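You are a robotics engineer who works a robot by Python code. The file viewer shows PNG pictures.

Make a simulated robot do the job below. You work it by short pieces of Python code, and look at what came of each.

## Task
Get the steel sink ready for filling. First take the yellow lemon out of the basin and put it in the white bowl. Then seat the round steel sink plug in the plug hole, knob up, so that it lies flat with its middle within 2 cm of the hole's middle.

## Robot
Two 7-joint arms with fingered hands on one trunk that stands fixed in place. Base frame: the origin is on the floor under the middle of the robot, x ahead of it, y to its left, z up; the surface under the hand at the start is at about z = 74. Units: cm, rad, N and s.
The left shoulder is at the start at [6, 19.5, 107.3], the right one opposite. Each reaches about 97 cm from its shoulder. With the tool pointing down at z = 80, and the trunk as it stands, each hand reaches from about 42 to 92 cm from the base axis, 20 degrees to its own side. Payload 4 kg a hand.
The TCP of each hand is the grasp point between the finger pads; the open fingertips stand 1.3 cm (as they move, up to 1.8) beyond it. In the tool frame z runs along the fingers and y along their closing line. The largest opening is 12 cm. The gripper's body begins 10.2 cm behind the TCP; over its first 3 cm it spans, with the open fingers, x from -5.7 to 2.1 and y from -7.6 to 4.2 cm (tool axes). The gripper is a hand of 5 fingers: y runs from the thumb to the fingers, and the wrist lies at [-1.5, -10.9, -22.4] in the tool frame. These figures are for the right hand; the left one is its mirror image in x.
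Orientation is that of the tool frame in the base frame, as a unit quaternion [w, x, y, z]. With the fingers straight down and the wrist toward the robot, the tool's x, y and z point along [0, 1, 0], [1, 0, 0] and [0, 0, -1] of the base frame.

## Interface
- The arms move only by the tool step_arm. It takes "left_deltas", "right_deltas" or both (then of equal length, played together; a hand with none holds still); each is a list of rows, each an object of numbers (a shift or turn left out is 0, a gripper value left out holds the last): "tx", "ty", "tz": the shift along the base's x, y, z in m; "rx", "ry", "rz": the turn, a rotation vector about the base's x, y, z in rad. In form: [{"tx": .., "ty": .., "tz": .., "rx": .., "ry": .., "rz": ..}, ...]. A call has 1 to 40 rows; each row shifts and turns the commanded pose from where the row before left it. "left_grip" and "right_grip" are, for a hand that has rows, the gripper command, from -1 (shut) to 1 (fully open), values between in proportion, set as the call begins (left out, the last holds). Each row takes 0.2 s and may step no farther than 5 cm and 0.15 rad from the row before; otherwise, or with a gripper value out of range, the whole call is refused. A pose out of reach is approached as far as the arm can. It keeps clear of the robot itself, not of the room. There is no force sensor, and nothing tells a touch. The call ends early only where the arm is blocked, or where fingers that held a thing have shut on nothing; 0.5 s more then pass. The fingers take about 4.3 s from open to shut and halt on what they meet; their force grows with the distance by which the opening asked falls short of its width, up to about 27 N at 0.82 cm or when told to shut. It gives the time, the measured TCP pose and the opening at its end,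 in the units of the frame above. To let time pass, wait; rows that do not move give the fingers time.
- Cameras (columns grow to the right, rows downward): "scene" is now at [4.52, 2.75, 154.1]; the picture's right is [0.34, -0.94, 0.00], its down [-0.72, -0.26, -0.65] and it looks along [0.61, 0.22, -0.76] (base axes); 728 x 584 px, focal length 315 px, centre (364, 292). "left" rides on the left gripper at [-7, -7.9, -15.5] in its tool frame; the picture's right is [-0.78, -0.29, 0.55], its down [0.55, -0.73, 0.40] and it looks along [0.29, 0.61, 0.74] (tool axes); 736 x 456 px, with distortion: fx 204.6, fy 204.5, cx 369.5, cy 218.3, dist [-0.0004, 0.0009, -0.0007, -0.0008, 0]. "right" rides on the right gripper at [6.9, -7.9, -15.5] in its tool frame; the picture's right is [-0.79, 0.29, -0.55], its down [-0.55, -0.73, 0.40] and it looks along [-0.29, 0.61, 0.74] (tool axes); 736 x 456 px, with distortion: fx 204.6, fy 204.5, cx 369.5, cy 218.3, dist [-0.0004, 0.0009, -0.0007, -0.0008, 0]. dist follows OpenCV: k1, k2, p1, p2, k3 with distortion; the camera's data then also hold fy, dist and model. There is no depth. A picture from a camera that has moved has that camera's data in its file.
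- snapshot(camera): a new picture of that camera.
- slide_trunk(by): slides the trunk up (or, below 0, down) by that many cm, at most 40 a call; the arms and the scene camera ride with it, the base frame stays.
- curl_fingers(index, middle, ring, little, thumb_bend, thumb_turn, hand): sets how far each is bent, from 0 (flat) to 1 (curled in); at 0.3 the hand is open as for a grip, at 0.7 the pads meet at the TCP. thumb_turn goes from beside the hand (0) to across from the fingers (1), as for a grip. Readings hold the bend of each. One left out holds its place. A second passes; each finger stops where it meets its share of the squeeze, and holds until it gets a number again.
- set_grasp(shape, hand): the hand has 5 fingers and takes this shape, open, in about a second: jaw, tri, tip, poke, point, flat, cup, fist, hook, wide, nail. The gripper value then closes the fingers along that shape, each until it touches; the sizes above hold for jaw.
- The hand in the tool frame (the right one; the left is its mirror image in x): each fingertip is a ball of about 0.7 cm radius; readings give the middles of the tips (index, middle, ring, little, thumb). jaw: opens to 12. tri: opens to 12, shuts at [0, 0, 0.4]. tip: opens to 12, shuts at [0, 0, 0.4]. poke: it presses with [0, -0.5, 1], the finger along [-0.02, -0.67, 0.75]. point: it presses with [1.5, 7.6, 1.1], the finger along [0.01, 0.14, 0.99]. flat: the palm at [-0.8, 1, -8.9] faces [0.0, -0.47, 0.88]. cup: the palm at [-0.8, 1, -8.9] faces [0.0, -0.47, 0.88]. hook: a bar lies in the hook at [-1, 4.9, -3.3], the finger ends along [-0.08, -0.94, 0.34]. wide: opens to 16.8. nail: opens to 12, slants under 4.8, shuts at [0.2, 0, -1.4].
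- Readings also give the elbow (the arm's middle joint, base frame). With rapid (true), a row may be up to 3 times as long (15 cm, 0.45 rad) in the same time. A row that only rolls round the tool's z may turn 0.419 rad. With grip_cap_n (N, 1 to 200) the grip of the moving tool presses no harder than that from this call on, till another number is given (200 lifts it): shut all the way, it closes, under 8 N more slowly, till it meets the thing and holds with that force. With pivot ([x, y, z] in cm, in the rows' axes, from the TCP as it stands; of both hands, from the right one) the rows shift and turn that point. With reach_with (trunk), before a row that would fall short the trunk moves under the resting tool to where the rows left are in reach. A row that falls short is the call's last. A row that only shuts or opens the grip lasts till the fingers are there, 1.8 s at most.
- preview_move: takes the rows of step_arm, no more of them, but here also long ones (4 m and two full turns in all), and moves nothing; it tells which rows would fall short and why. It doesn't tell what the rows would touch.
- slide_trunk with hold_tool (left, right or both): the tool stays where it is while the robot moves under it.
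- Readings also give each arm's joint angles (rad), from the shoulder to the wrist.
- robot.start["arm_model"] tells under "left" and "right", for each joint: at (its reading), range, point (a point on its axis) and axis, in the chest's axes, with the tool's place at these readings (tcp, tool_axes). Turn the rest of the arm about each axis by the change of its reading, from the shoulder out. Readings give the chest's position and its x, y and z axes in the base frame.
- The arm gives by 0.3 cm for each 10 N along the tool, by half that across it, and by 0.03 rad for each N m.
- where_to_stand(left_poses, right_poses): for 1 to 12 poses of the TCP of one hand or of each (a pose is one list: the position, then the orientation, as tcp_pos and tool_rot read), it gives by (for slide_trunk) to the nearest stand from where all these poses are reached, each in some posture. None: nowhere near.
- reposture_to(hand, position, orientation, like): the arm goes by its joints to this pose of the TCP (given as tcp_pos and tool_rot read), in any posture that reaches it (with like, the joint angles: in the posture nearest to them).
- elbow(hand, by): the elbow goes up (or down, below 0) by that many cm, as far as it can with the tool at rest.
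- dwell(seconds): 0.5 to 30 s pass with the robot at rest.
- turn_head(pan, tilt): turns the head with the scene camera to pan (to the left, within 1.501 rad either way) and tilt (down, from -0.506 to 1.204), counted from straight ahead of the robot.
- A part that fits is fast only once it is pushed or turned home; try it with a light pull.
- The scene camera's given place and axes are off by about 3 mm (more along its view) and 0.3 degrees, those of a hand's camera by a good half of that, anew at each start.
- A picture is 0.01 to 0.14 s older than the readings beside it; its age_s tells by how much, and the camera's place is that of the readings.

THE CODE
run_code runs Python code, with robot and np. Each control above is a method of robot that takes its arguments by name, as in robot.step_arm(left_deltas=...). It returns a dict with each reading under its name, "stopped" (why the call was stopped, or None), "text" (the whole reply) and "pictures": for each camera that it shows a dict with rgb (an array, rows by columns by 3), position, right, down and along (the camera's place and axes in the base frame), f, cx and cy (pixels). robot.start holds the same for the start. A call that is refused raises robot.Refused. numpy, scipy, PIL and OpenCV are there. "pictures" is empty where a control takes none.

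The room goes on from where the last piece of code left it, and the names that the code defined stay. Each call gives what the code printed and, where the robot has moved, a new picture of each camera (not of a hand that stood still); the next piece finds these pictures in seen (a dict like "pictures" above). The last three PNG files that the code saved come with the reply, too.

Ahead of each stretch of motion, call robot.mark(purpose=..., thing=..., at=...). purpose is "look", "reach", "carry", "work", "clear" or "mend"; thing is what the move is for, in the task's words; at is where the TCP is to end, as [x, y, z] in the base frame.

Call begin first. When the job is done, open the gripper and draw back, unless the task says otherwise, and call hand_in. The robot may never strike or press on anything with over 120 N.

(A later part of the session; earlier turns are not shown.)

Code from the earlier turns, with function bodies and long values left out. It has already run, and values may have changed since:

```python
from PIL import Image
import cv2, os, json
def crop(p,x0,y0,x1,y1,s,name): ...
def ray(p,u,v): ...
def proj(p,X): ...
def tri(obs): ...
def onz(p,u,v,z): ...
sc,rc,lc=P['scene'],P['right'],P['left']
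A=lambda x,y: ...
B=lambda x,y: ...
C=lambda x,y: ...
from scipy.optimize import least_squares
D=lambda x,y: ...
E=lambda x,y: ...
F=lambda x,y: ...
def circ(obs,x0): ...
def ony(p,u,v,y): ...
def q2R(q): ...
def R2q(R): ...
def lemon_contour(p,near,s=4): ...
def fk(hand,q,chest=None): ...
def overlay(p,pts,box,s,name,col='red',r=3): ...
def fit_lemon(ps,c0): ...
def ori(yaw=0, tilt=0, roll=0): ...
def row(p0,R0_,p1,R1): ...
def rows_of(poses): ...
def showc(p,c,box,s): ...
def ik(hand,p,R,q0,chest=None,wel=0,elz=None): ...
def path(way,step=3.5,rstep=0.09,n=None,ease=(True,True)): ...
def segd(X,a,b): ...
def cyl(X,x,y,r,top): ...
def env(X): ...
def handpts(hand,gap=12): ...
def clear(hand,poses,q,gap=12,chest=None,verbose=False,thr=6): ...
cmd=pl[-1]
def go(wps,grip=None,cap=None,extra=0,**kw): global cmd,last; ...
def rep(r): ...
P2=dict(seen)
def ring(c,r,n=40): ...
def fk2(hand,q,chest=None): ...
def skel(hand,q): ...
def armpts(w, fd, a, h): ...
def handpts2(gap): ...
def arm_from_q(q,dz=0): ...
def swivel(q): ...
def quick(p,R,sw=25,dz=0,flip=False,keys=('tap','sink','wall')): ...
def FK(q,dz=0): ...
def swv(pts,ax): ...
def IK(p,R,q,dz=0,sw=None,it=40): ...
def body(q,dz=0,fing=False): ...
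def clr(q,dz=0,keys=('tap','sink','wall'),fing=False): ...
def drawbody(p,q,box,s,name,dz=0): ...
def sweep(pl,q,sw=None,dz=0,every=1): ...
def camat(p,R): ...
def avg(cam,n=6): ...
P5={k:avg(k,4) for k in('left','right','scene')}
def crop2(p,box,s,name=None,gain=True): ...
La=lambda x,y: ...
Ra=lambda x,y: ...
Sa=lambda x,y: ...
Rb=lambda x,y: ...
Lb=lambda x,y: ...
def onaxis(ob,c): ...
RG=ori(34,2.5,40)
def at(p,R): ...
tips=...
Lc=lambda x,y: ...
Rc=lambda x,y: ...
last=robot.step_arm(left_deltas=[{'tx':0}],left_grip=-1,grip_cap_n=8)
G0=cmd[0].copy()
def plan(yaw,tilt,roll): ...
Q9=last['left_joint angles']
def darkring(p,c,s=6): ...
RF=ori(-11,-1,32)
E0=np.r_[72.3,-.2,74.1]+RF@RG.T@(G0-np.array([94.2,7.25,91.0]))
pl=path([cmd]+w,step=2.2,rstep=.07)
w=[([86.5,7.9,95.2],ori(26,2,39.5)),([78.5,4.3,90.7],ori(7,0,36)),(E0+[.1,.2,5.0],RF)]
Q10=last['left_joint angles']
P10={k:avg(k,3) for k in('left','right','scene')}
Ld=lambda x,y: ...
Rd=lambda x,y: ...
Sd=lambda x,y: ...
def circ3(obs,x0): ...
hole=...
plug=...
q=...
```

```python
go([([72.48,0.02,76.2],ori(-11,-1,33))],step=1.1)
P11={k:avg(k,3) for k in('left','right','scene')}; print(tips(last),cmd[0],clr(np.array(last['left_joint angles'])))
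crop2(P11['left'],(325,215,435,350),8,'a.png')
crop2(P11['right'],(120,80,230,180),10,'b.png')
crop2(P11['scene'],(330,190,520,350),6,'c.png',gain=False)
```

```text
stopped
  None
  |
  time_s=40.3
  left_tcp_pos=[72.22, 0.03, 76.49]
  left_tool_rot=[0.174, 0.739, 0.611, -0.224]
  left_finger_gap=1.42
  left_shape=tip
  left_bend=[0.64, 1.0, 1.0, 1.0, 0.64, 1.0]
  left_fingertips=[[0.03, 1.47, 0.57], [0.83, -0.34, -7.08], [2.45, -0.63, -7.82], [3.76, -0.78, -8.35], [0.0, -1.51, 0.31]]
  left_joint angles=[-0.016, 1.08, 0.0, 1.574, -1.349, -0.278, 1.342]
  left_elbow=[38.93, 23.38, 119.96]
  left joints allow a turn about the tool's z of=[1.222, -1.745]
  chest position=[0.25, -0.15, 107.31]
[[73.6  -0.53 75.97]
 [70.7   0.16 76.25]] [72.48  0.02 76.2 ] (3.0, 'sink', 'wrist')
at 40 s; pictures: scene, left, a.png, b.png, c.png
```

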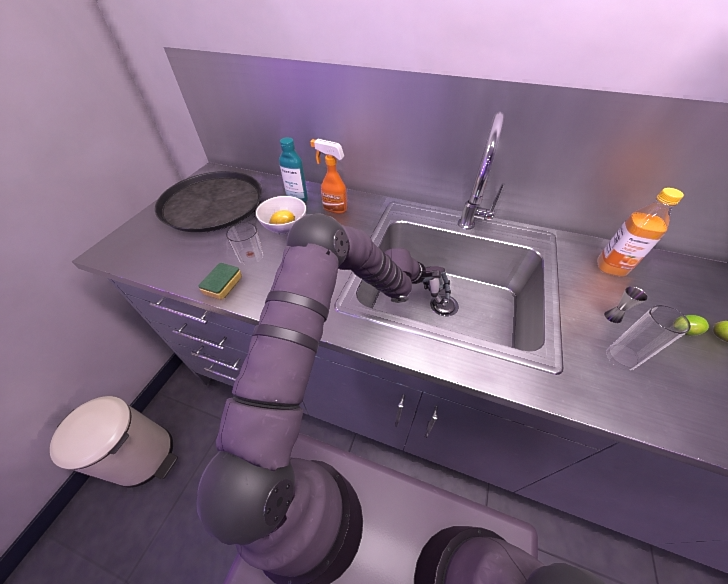

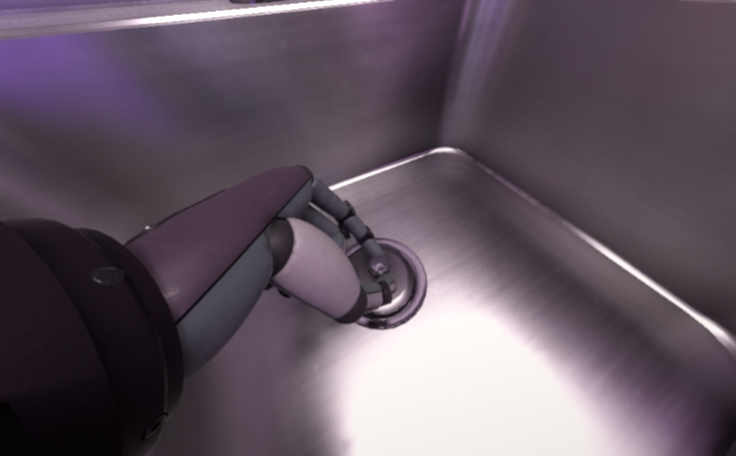

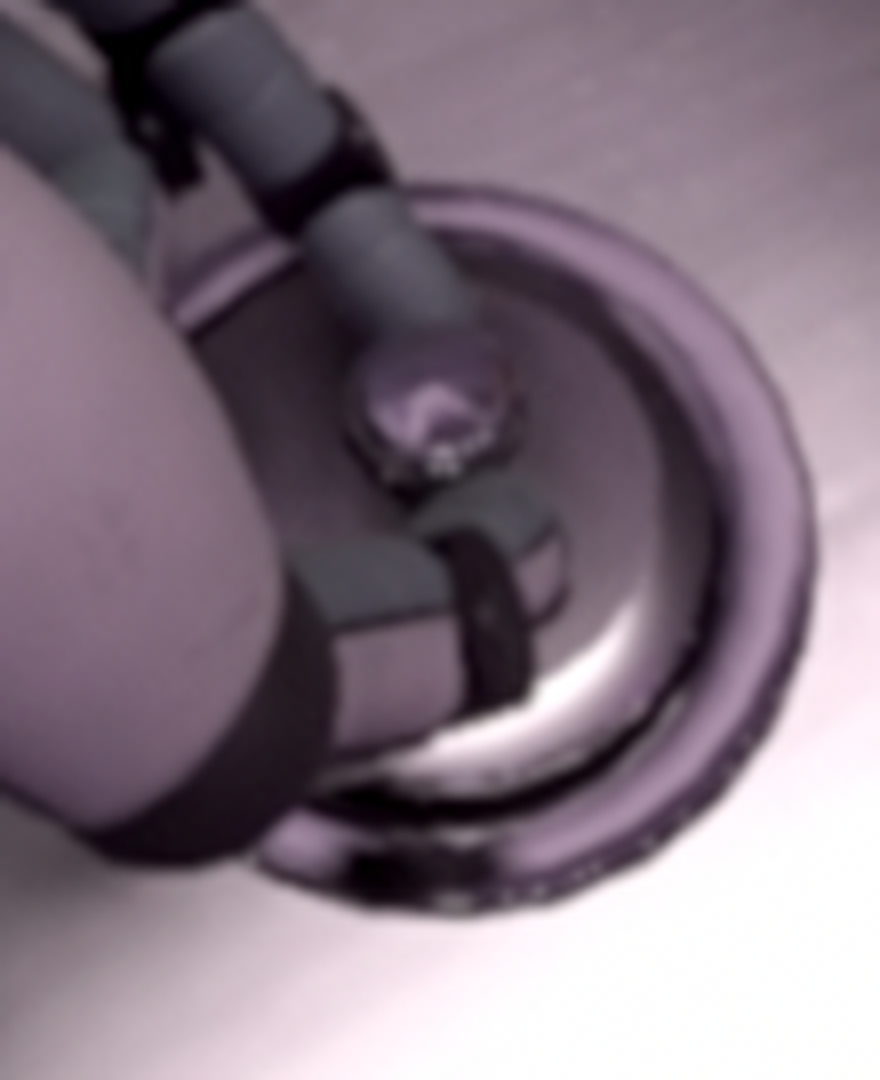

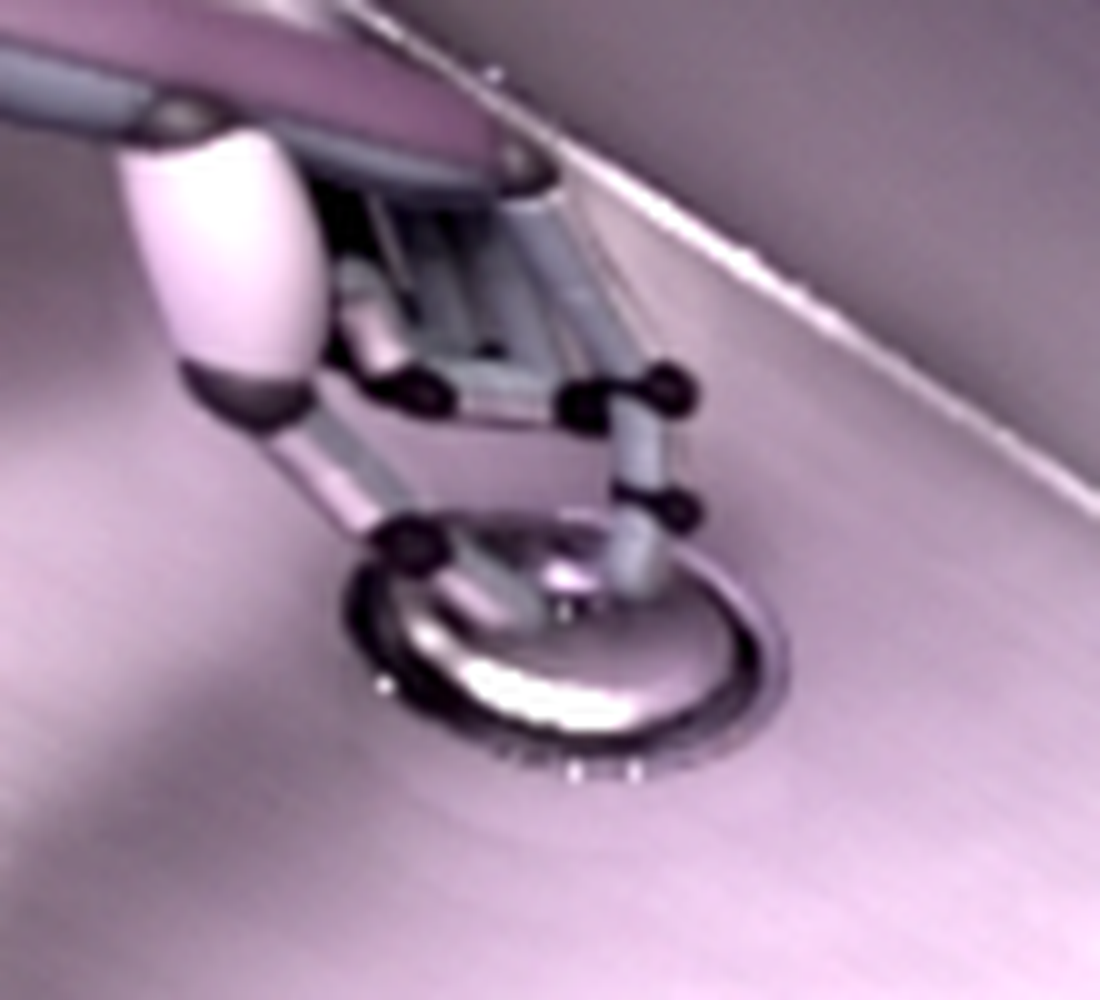

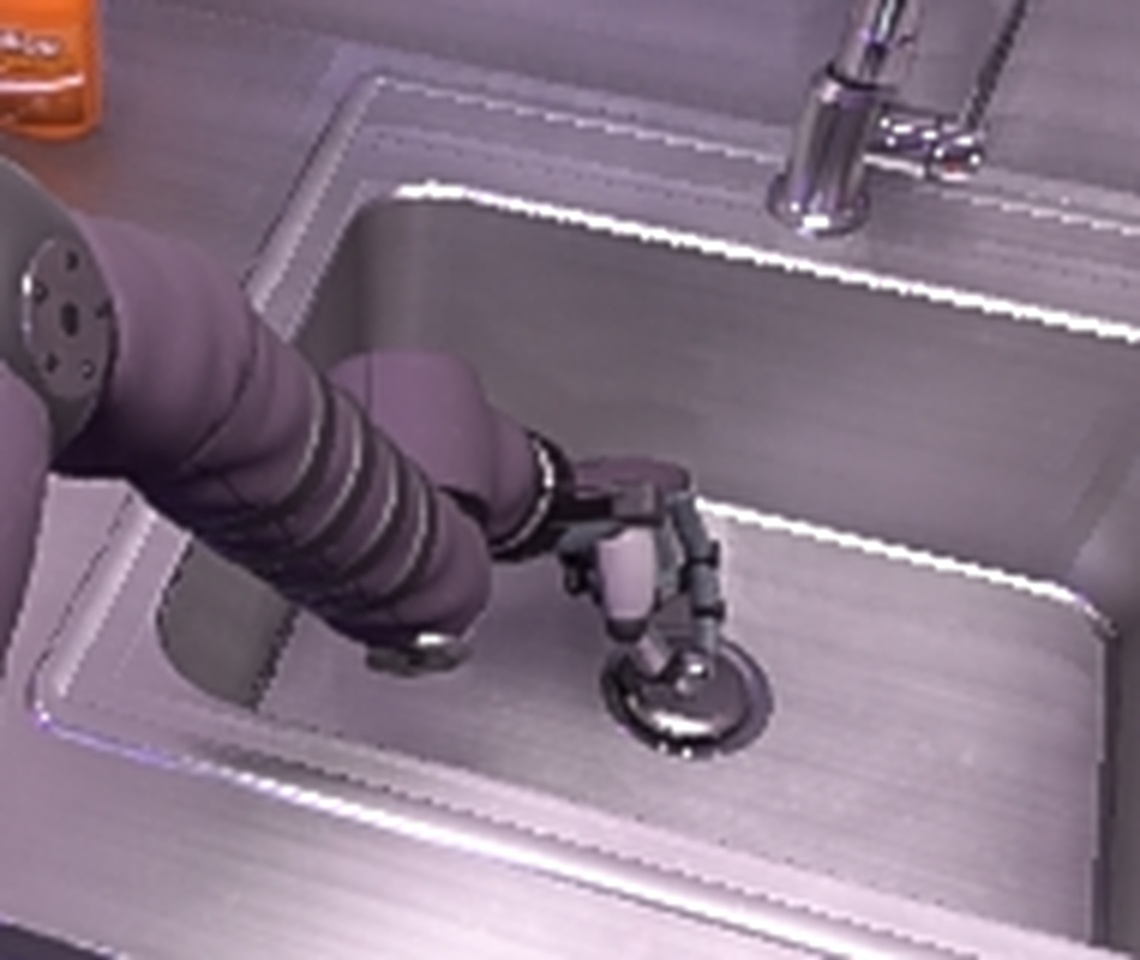

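```python
go([([72.48,0.02,75.8],ori(-11,-1,34))],n=2)
P12={k:avg(k,3) for k in('left','right')}; print(tips(last),cmd[0],clr(np.array(last['left_joint angles'])))
crop2(P12['left'],(325,215,435,350),8,'a.png')
crop2(P12['right'],(120,80,230,180),10,'b.png')
```

```text
stopped
  None
  |
  time_s=41.1
  left_tcp_pos=[72.27, -0.01, 75.95]
  left_tool_rot=[0.179, 0.737, 0.61, -0.229]
  left_finger_gap=1.43
  left_shape=tip
  left_bend=[0.65, 1.0, 1.0, 1.0, 0.65, 1.0]
  left_fingertips=[[0.03, 1.3, 0.56], [0.83, -0.34, -7.08], [2.45, -0.63, -7.82], [3.76, -0.78, -8.35], [-0.18, -1.57, 0.41]]
  left_joint angles=[-0.005, 1.091, 0.005, 1.569, -1.353, -0.288, 1.344]
  left_elbow=[38.72, 23.54, 119.56]
  left joints allow a turn about the tool's z of=[1.222, -1.92]
  chest position=[0.25, -0.15, 107.31]
[[73.48 -0.54 75.45]
 [70.65 -0.08 75.73]] [72.48  0.02 75.8 ] (2.4, 'sink', 'wrist')
at 41 s; pictures: scene, left, a.png, b.png
```

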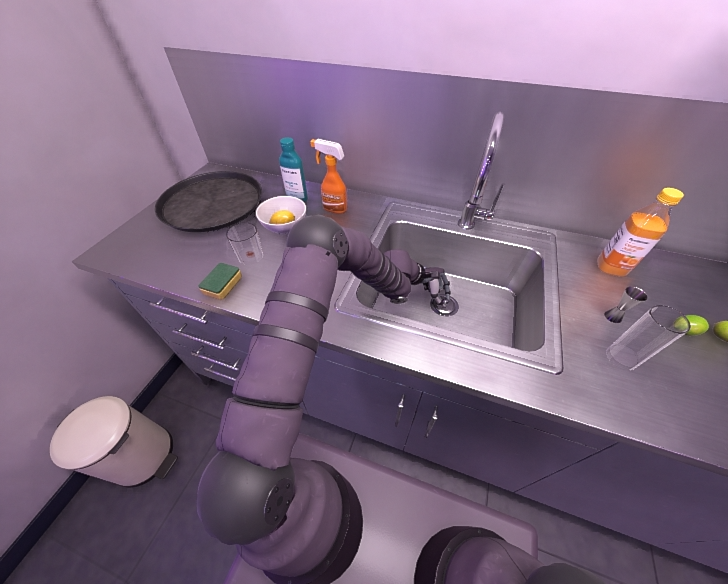

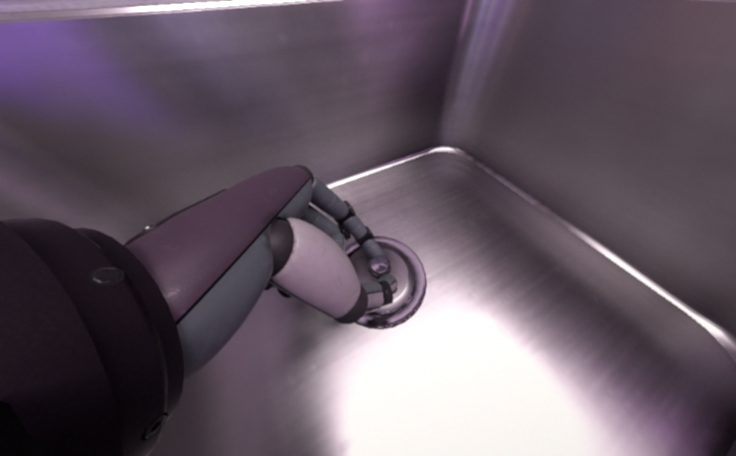

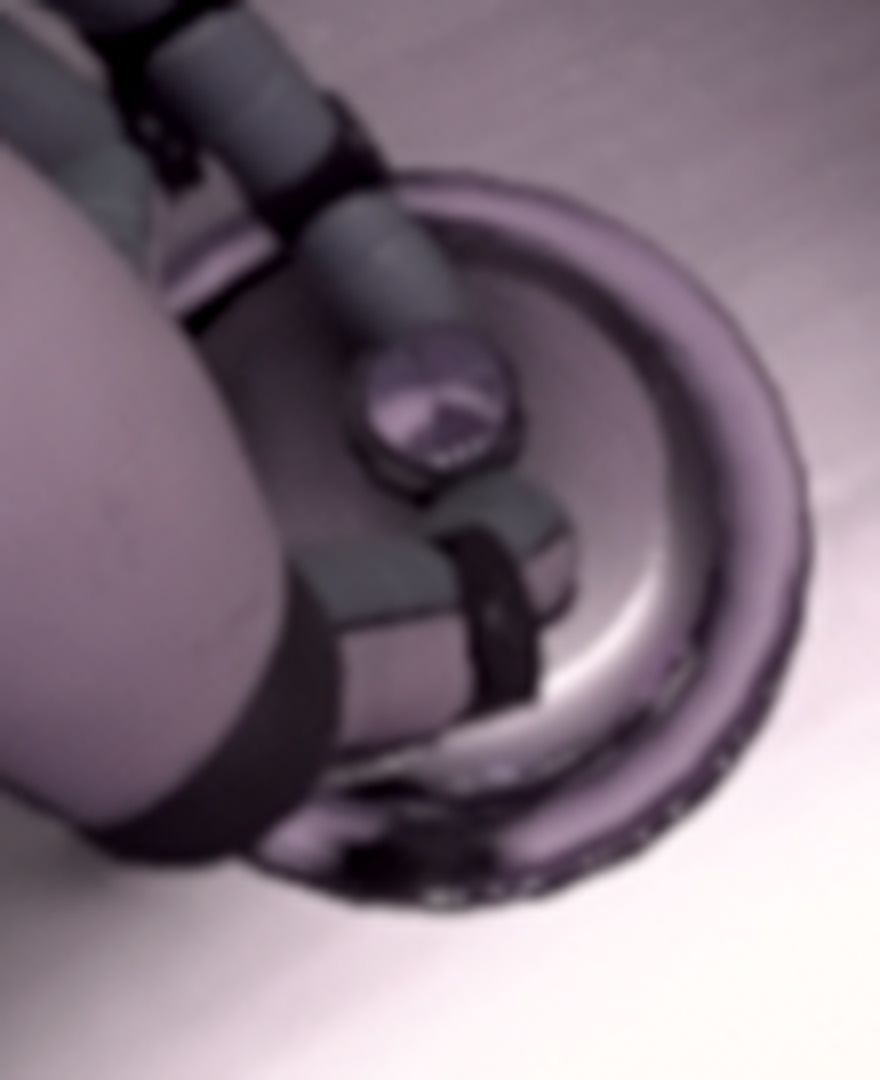

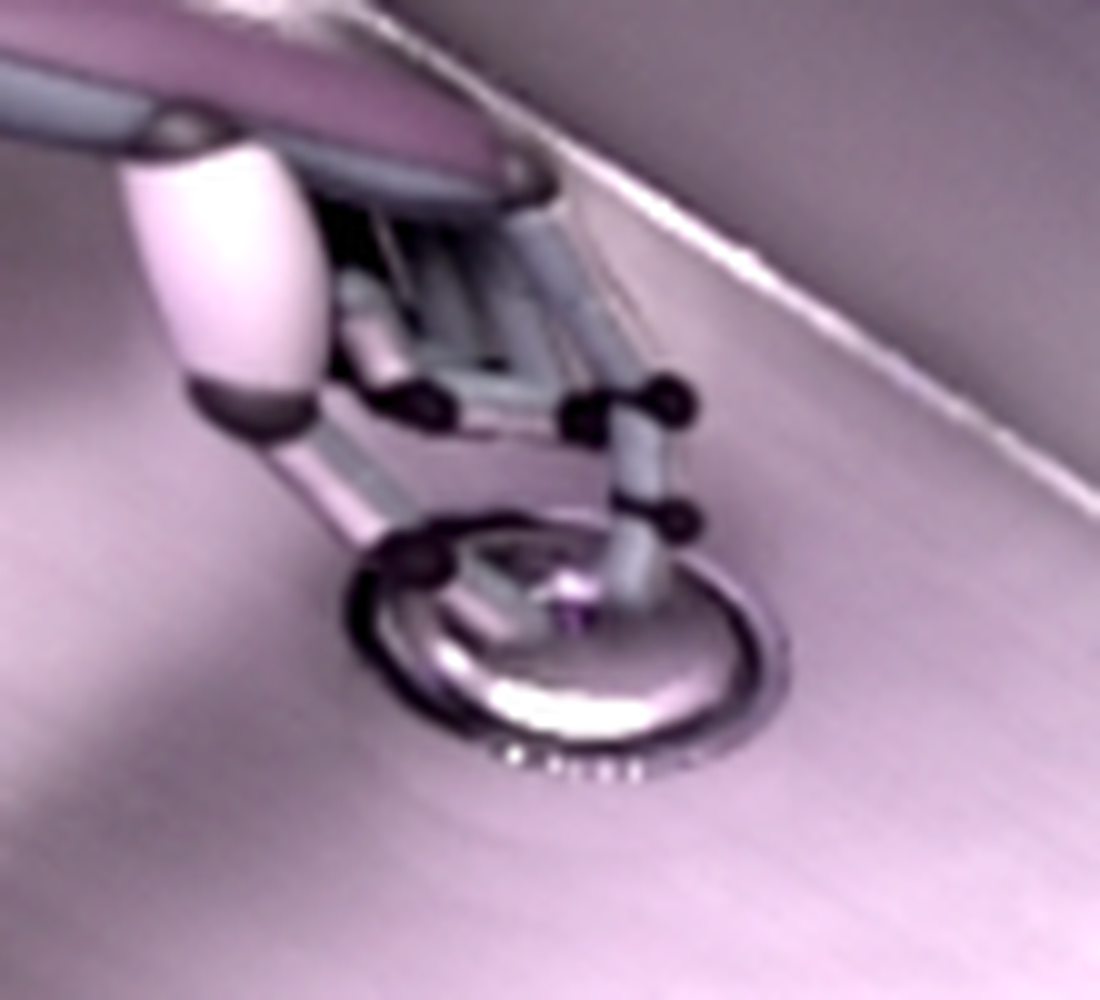

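```python
w=[([72.2,.4,80],ori(-11,-1,33)),([66,6,91],ori(-8,0,26)),([58,16,102],ori(-3,0,15)),([52,30,110],ori(0,0,4))]
pl=path([cmd]+w,step=3)
hN,hX,hr=handpts2(10)
q=np.array(last['left_joint angles']); worst=9
for p,R in pl[1:]:
    q,e=IK(p,R,q); worst=min(worst,clr(q,0,('tap','glass','spray'),True)[0],clr(q,0,('sink',))[0])
t=robot.preview_move(left_deltas=rows_of(pl))['text'];print(worst,q,t)
if worst>2 and t.startswith('every'):
    robot.mark(purpose="clear",thing="round steel sink plug",at=[52,30,110])
    last=robot.step_arm(left_deltas=[{'tx':0}],left_grip=-0.38); rep(last)
    if last['left_finger_gap']>3:
        go(w,step=3,grip=1)
        P13={k:avg(k,3) for k in('left','right','scene')}
        crop2(P13['right'],(145,120,210,170),14,'a.png')
        crop2(P13['scene'],(420,285,470,325),18,'b.png')
        u,v=proj(P13['left'],[72.2,-.2,74.5])[0].astype(int); print(u,v)
        crop2(P13['left'],(max(u-70,0),max(v-50,0),min(u+70,736),v+50),7,'c.png')
```

```text
2.9 [-1.9   0.23 -2.33  2.06 -2.79 -0.56  2.44] every row is in reach
left fingertips at the last pose, as now bent (base frame): [[53.3, 30.0, 109.7], [51.4, 31.3, 117.3], [51.2, 33.0, 117.9], [51.1, 34.4, 118.4], [50.3, 29.9, 109.8]]
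stopped
  None
  |
  time_s=42.5
  left_tcp_pos=[72.27, -0.03, 75.93]
  left_tool_rot=[0.179, 0.737, 0.61, -0.229]
  left_finger_gap=3.79
  left_shape=tip
  left_bend=[0.57, 0.93, 0.95, 0.96, 0.57, 1.0]
  left_fingertips=[[-0.1, 2.57, 0.53], [0.76, -0.71, -5.7], [2.39, -1.04, -6.59], [3.65, -1.15, -7.3], [0.03, -2.7, 0.42]]
  left_joint angles=[-0.005, 1.091, 0.005, 1.569, -1.351, -0.288, 1.342]
  left_elbow=[38.72, 23.54, 119.56]
  left joints allow a turn about the tool's z of=[1.222, -1.92]
  chest position=[0.25, -0.15, 107.31]
stopped
  None
  |
  time_s=47.5
  left_tcp_pos=[51.77, 30.05, 110.44]
  left_tool_rot=[0.026, 0.708, 0.705, -0.026]
  left_finger_gap=11.16
  left_shape=tip
  left_bend=[0.3, 0.93, 0.95, 0.96, 0.34, 1.0]
  left_fingertips=[[-0.03, 6.71, 0.51], [0.74, -0.82, -5.56], [2.39, -1.04, -6.59], [3.65, -1.15, -7.3], [0.0, -6.75, 0.11]]
  left_joint angles=[-1.682, 0.36, -2.185, 2.103, -2.52, -0.614, 2.22]
  left_elbow=[8.04, 20.97, 142.31]
  left joints allow a turn about the tool's z of=[1.222, -1.047]
  chest position=[0.1, -0.07, 107.18]
518 174
at 48 s; pictures: scene, left, a.png, b.png, c.png
```

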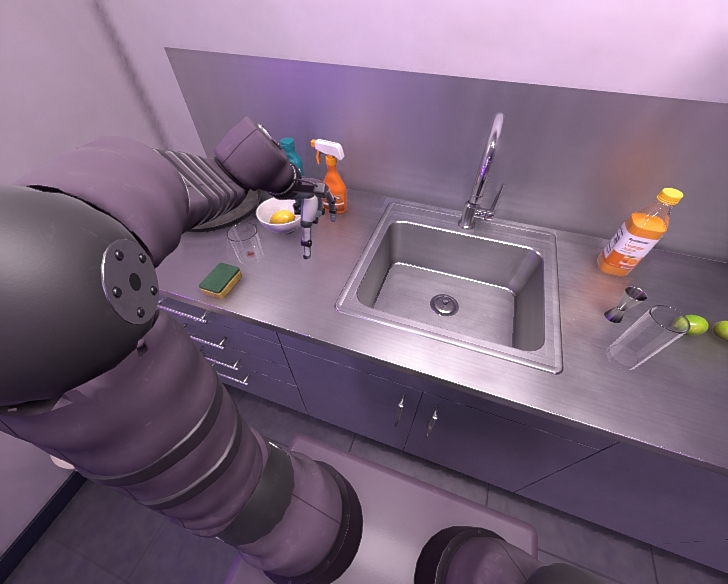

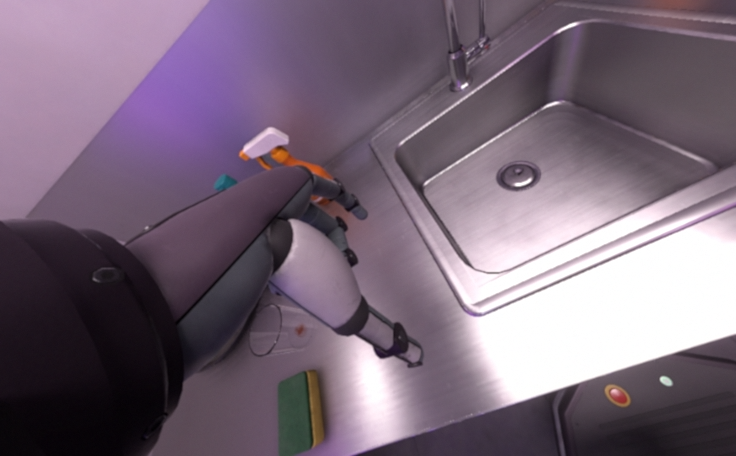

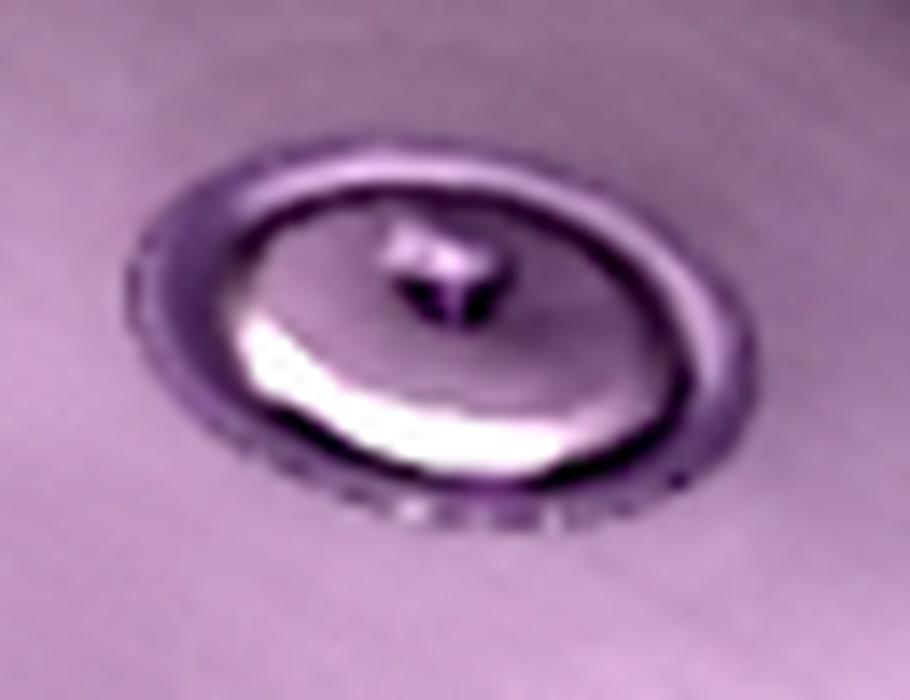

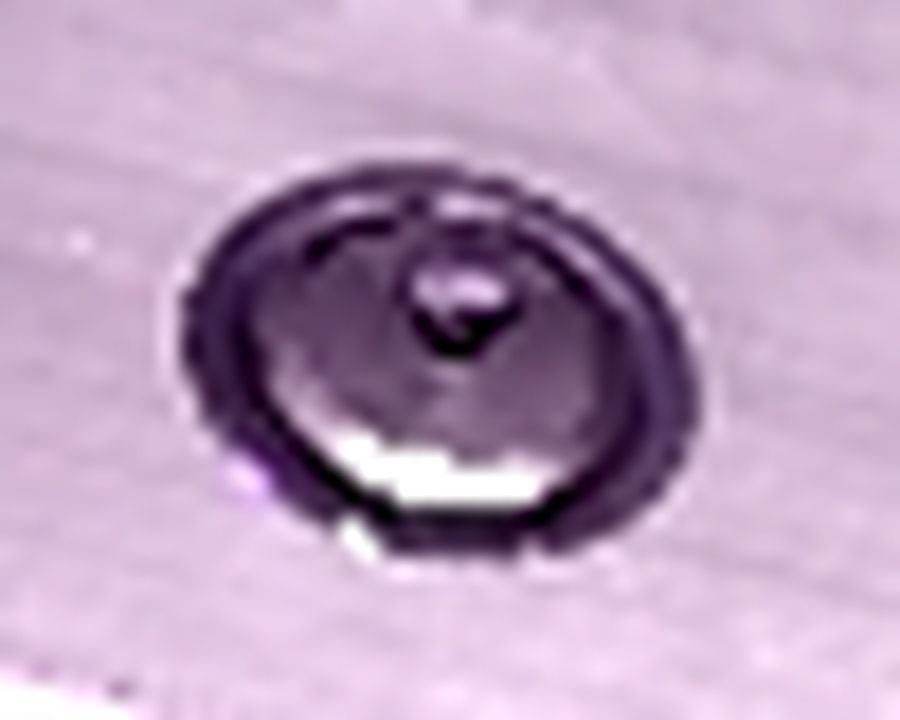

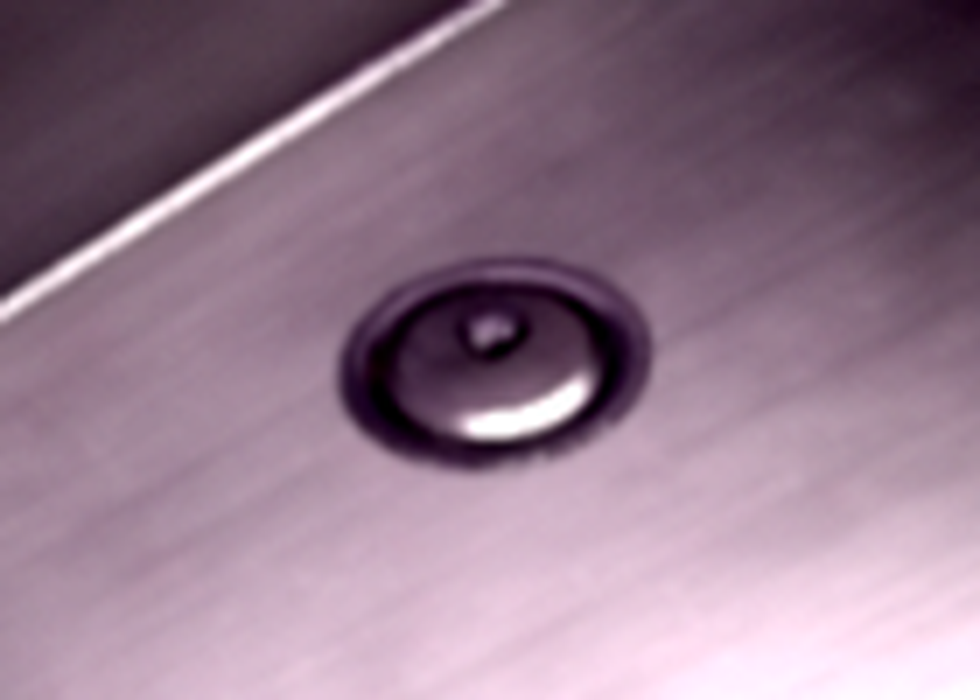

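```python
Re=lambda x,y:(P13['right'],145+x/14-.5,120+y/14-.5)
Se=lambda x,y:(P13['scene'],420+x/18-.5,285+y/18-.5)
Le=lambda x,y:(P13['left'],448+x/7-.5,124+y/7-.5)
print('ring',tri([Re(443,333),Se(442,361),Le(494,362)]))
print('disc',tri([Re(455,335),Se(440,362),Le(494,364)]))
print('knob',tri([Re(447,255),Se(462,285),Le(492,327)]))
W=Image.new('RGB',(1200,600))
for i,p in enumerate((sc,P13['scene'])): W.paste(crop2(p,(128,100,728,400),2,gain=False).resize((600,300)),(600*i,0))
W=Image.new('RGB',(1200,1200))
for i,p in enumerate((sc,P13['scene'])): W.paste(crop2(p,(128,100,728,400),2,gain=False),(0,600*i))
W.save('a.png')
```

```text
ring (array([72.33, -0.4 , 73.99]), [0.11, 0.12, 0.09])
disc (array([72.45, -0.42, 73.8 ]), [0.03, 0.09, 0.06])
knob (array([72.66, -0.37, 75.82]), [0.04, 0.08, 0.06])
at 48 s; pictures: a.png
```

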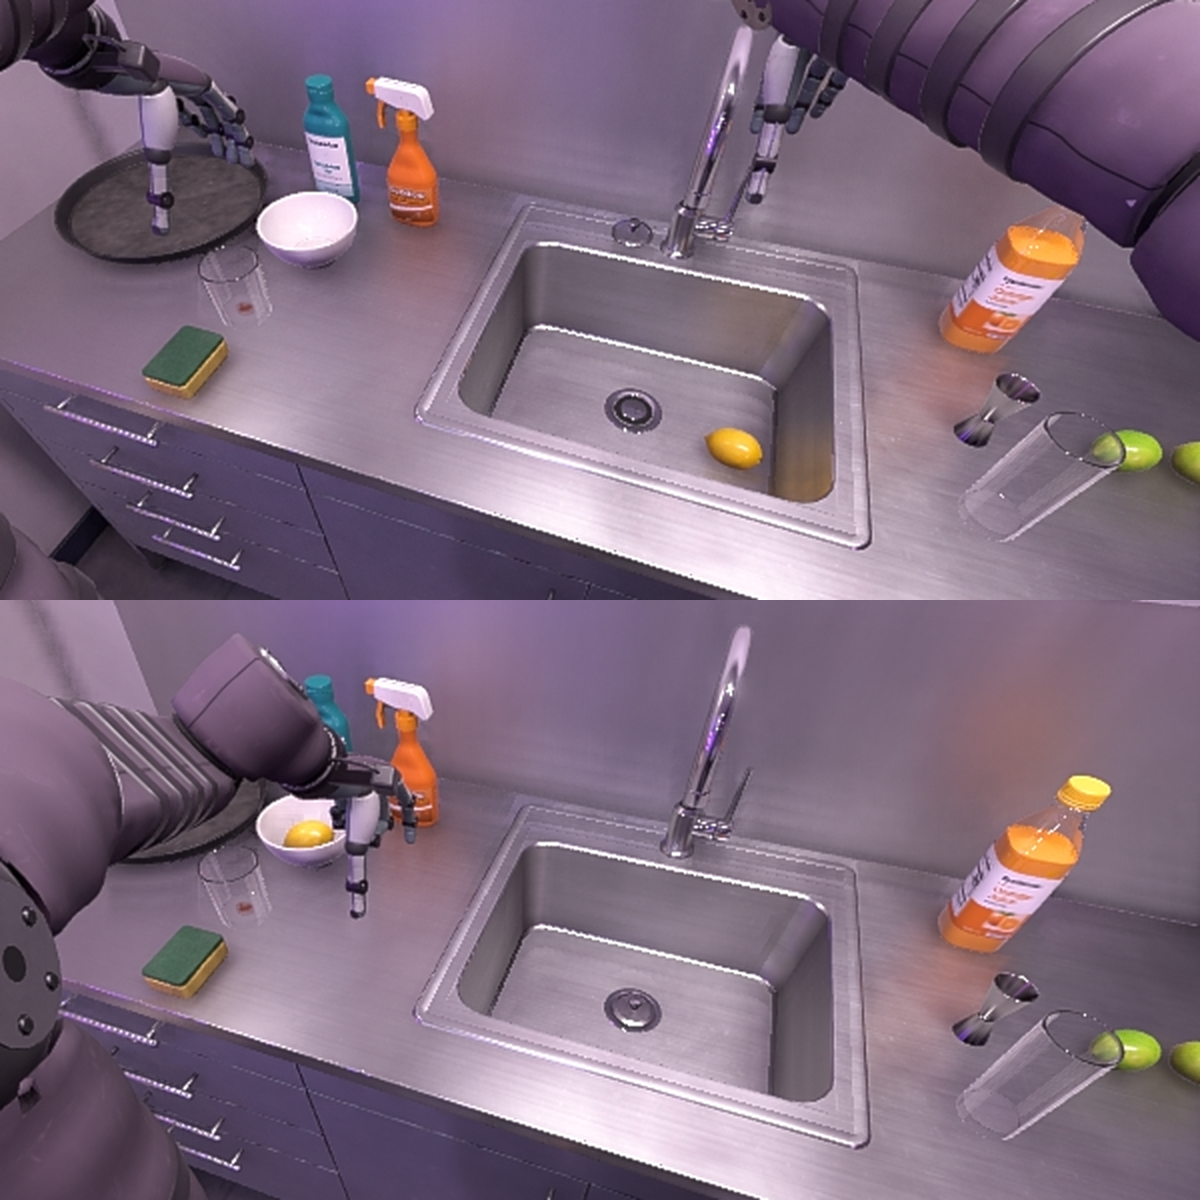

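Request:
hand_in()

```text
Handed in.
```

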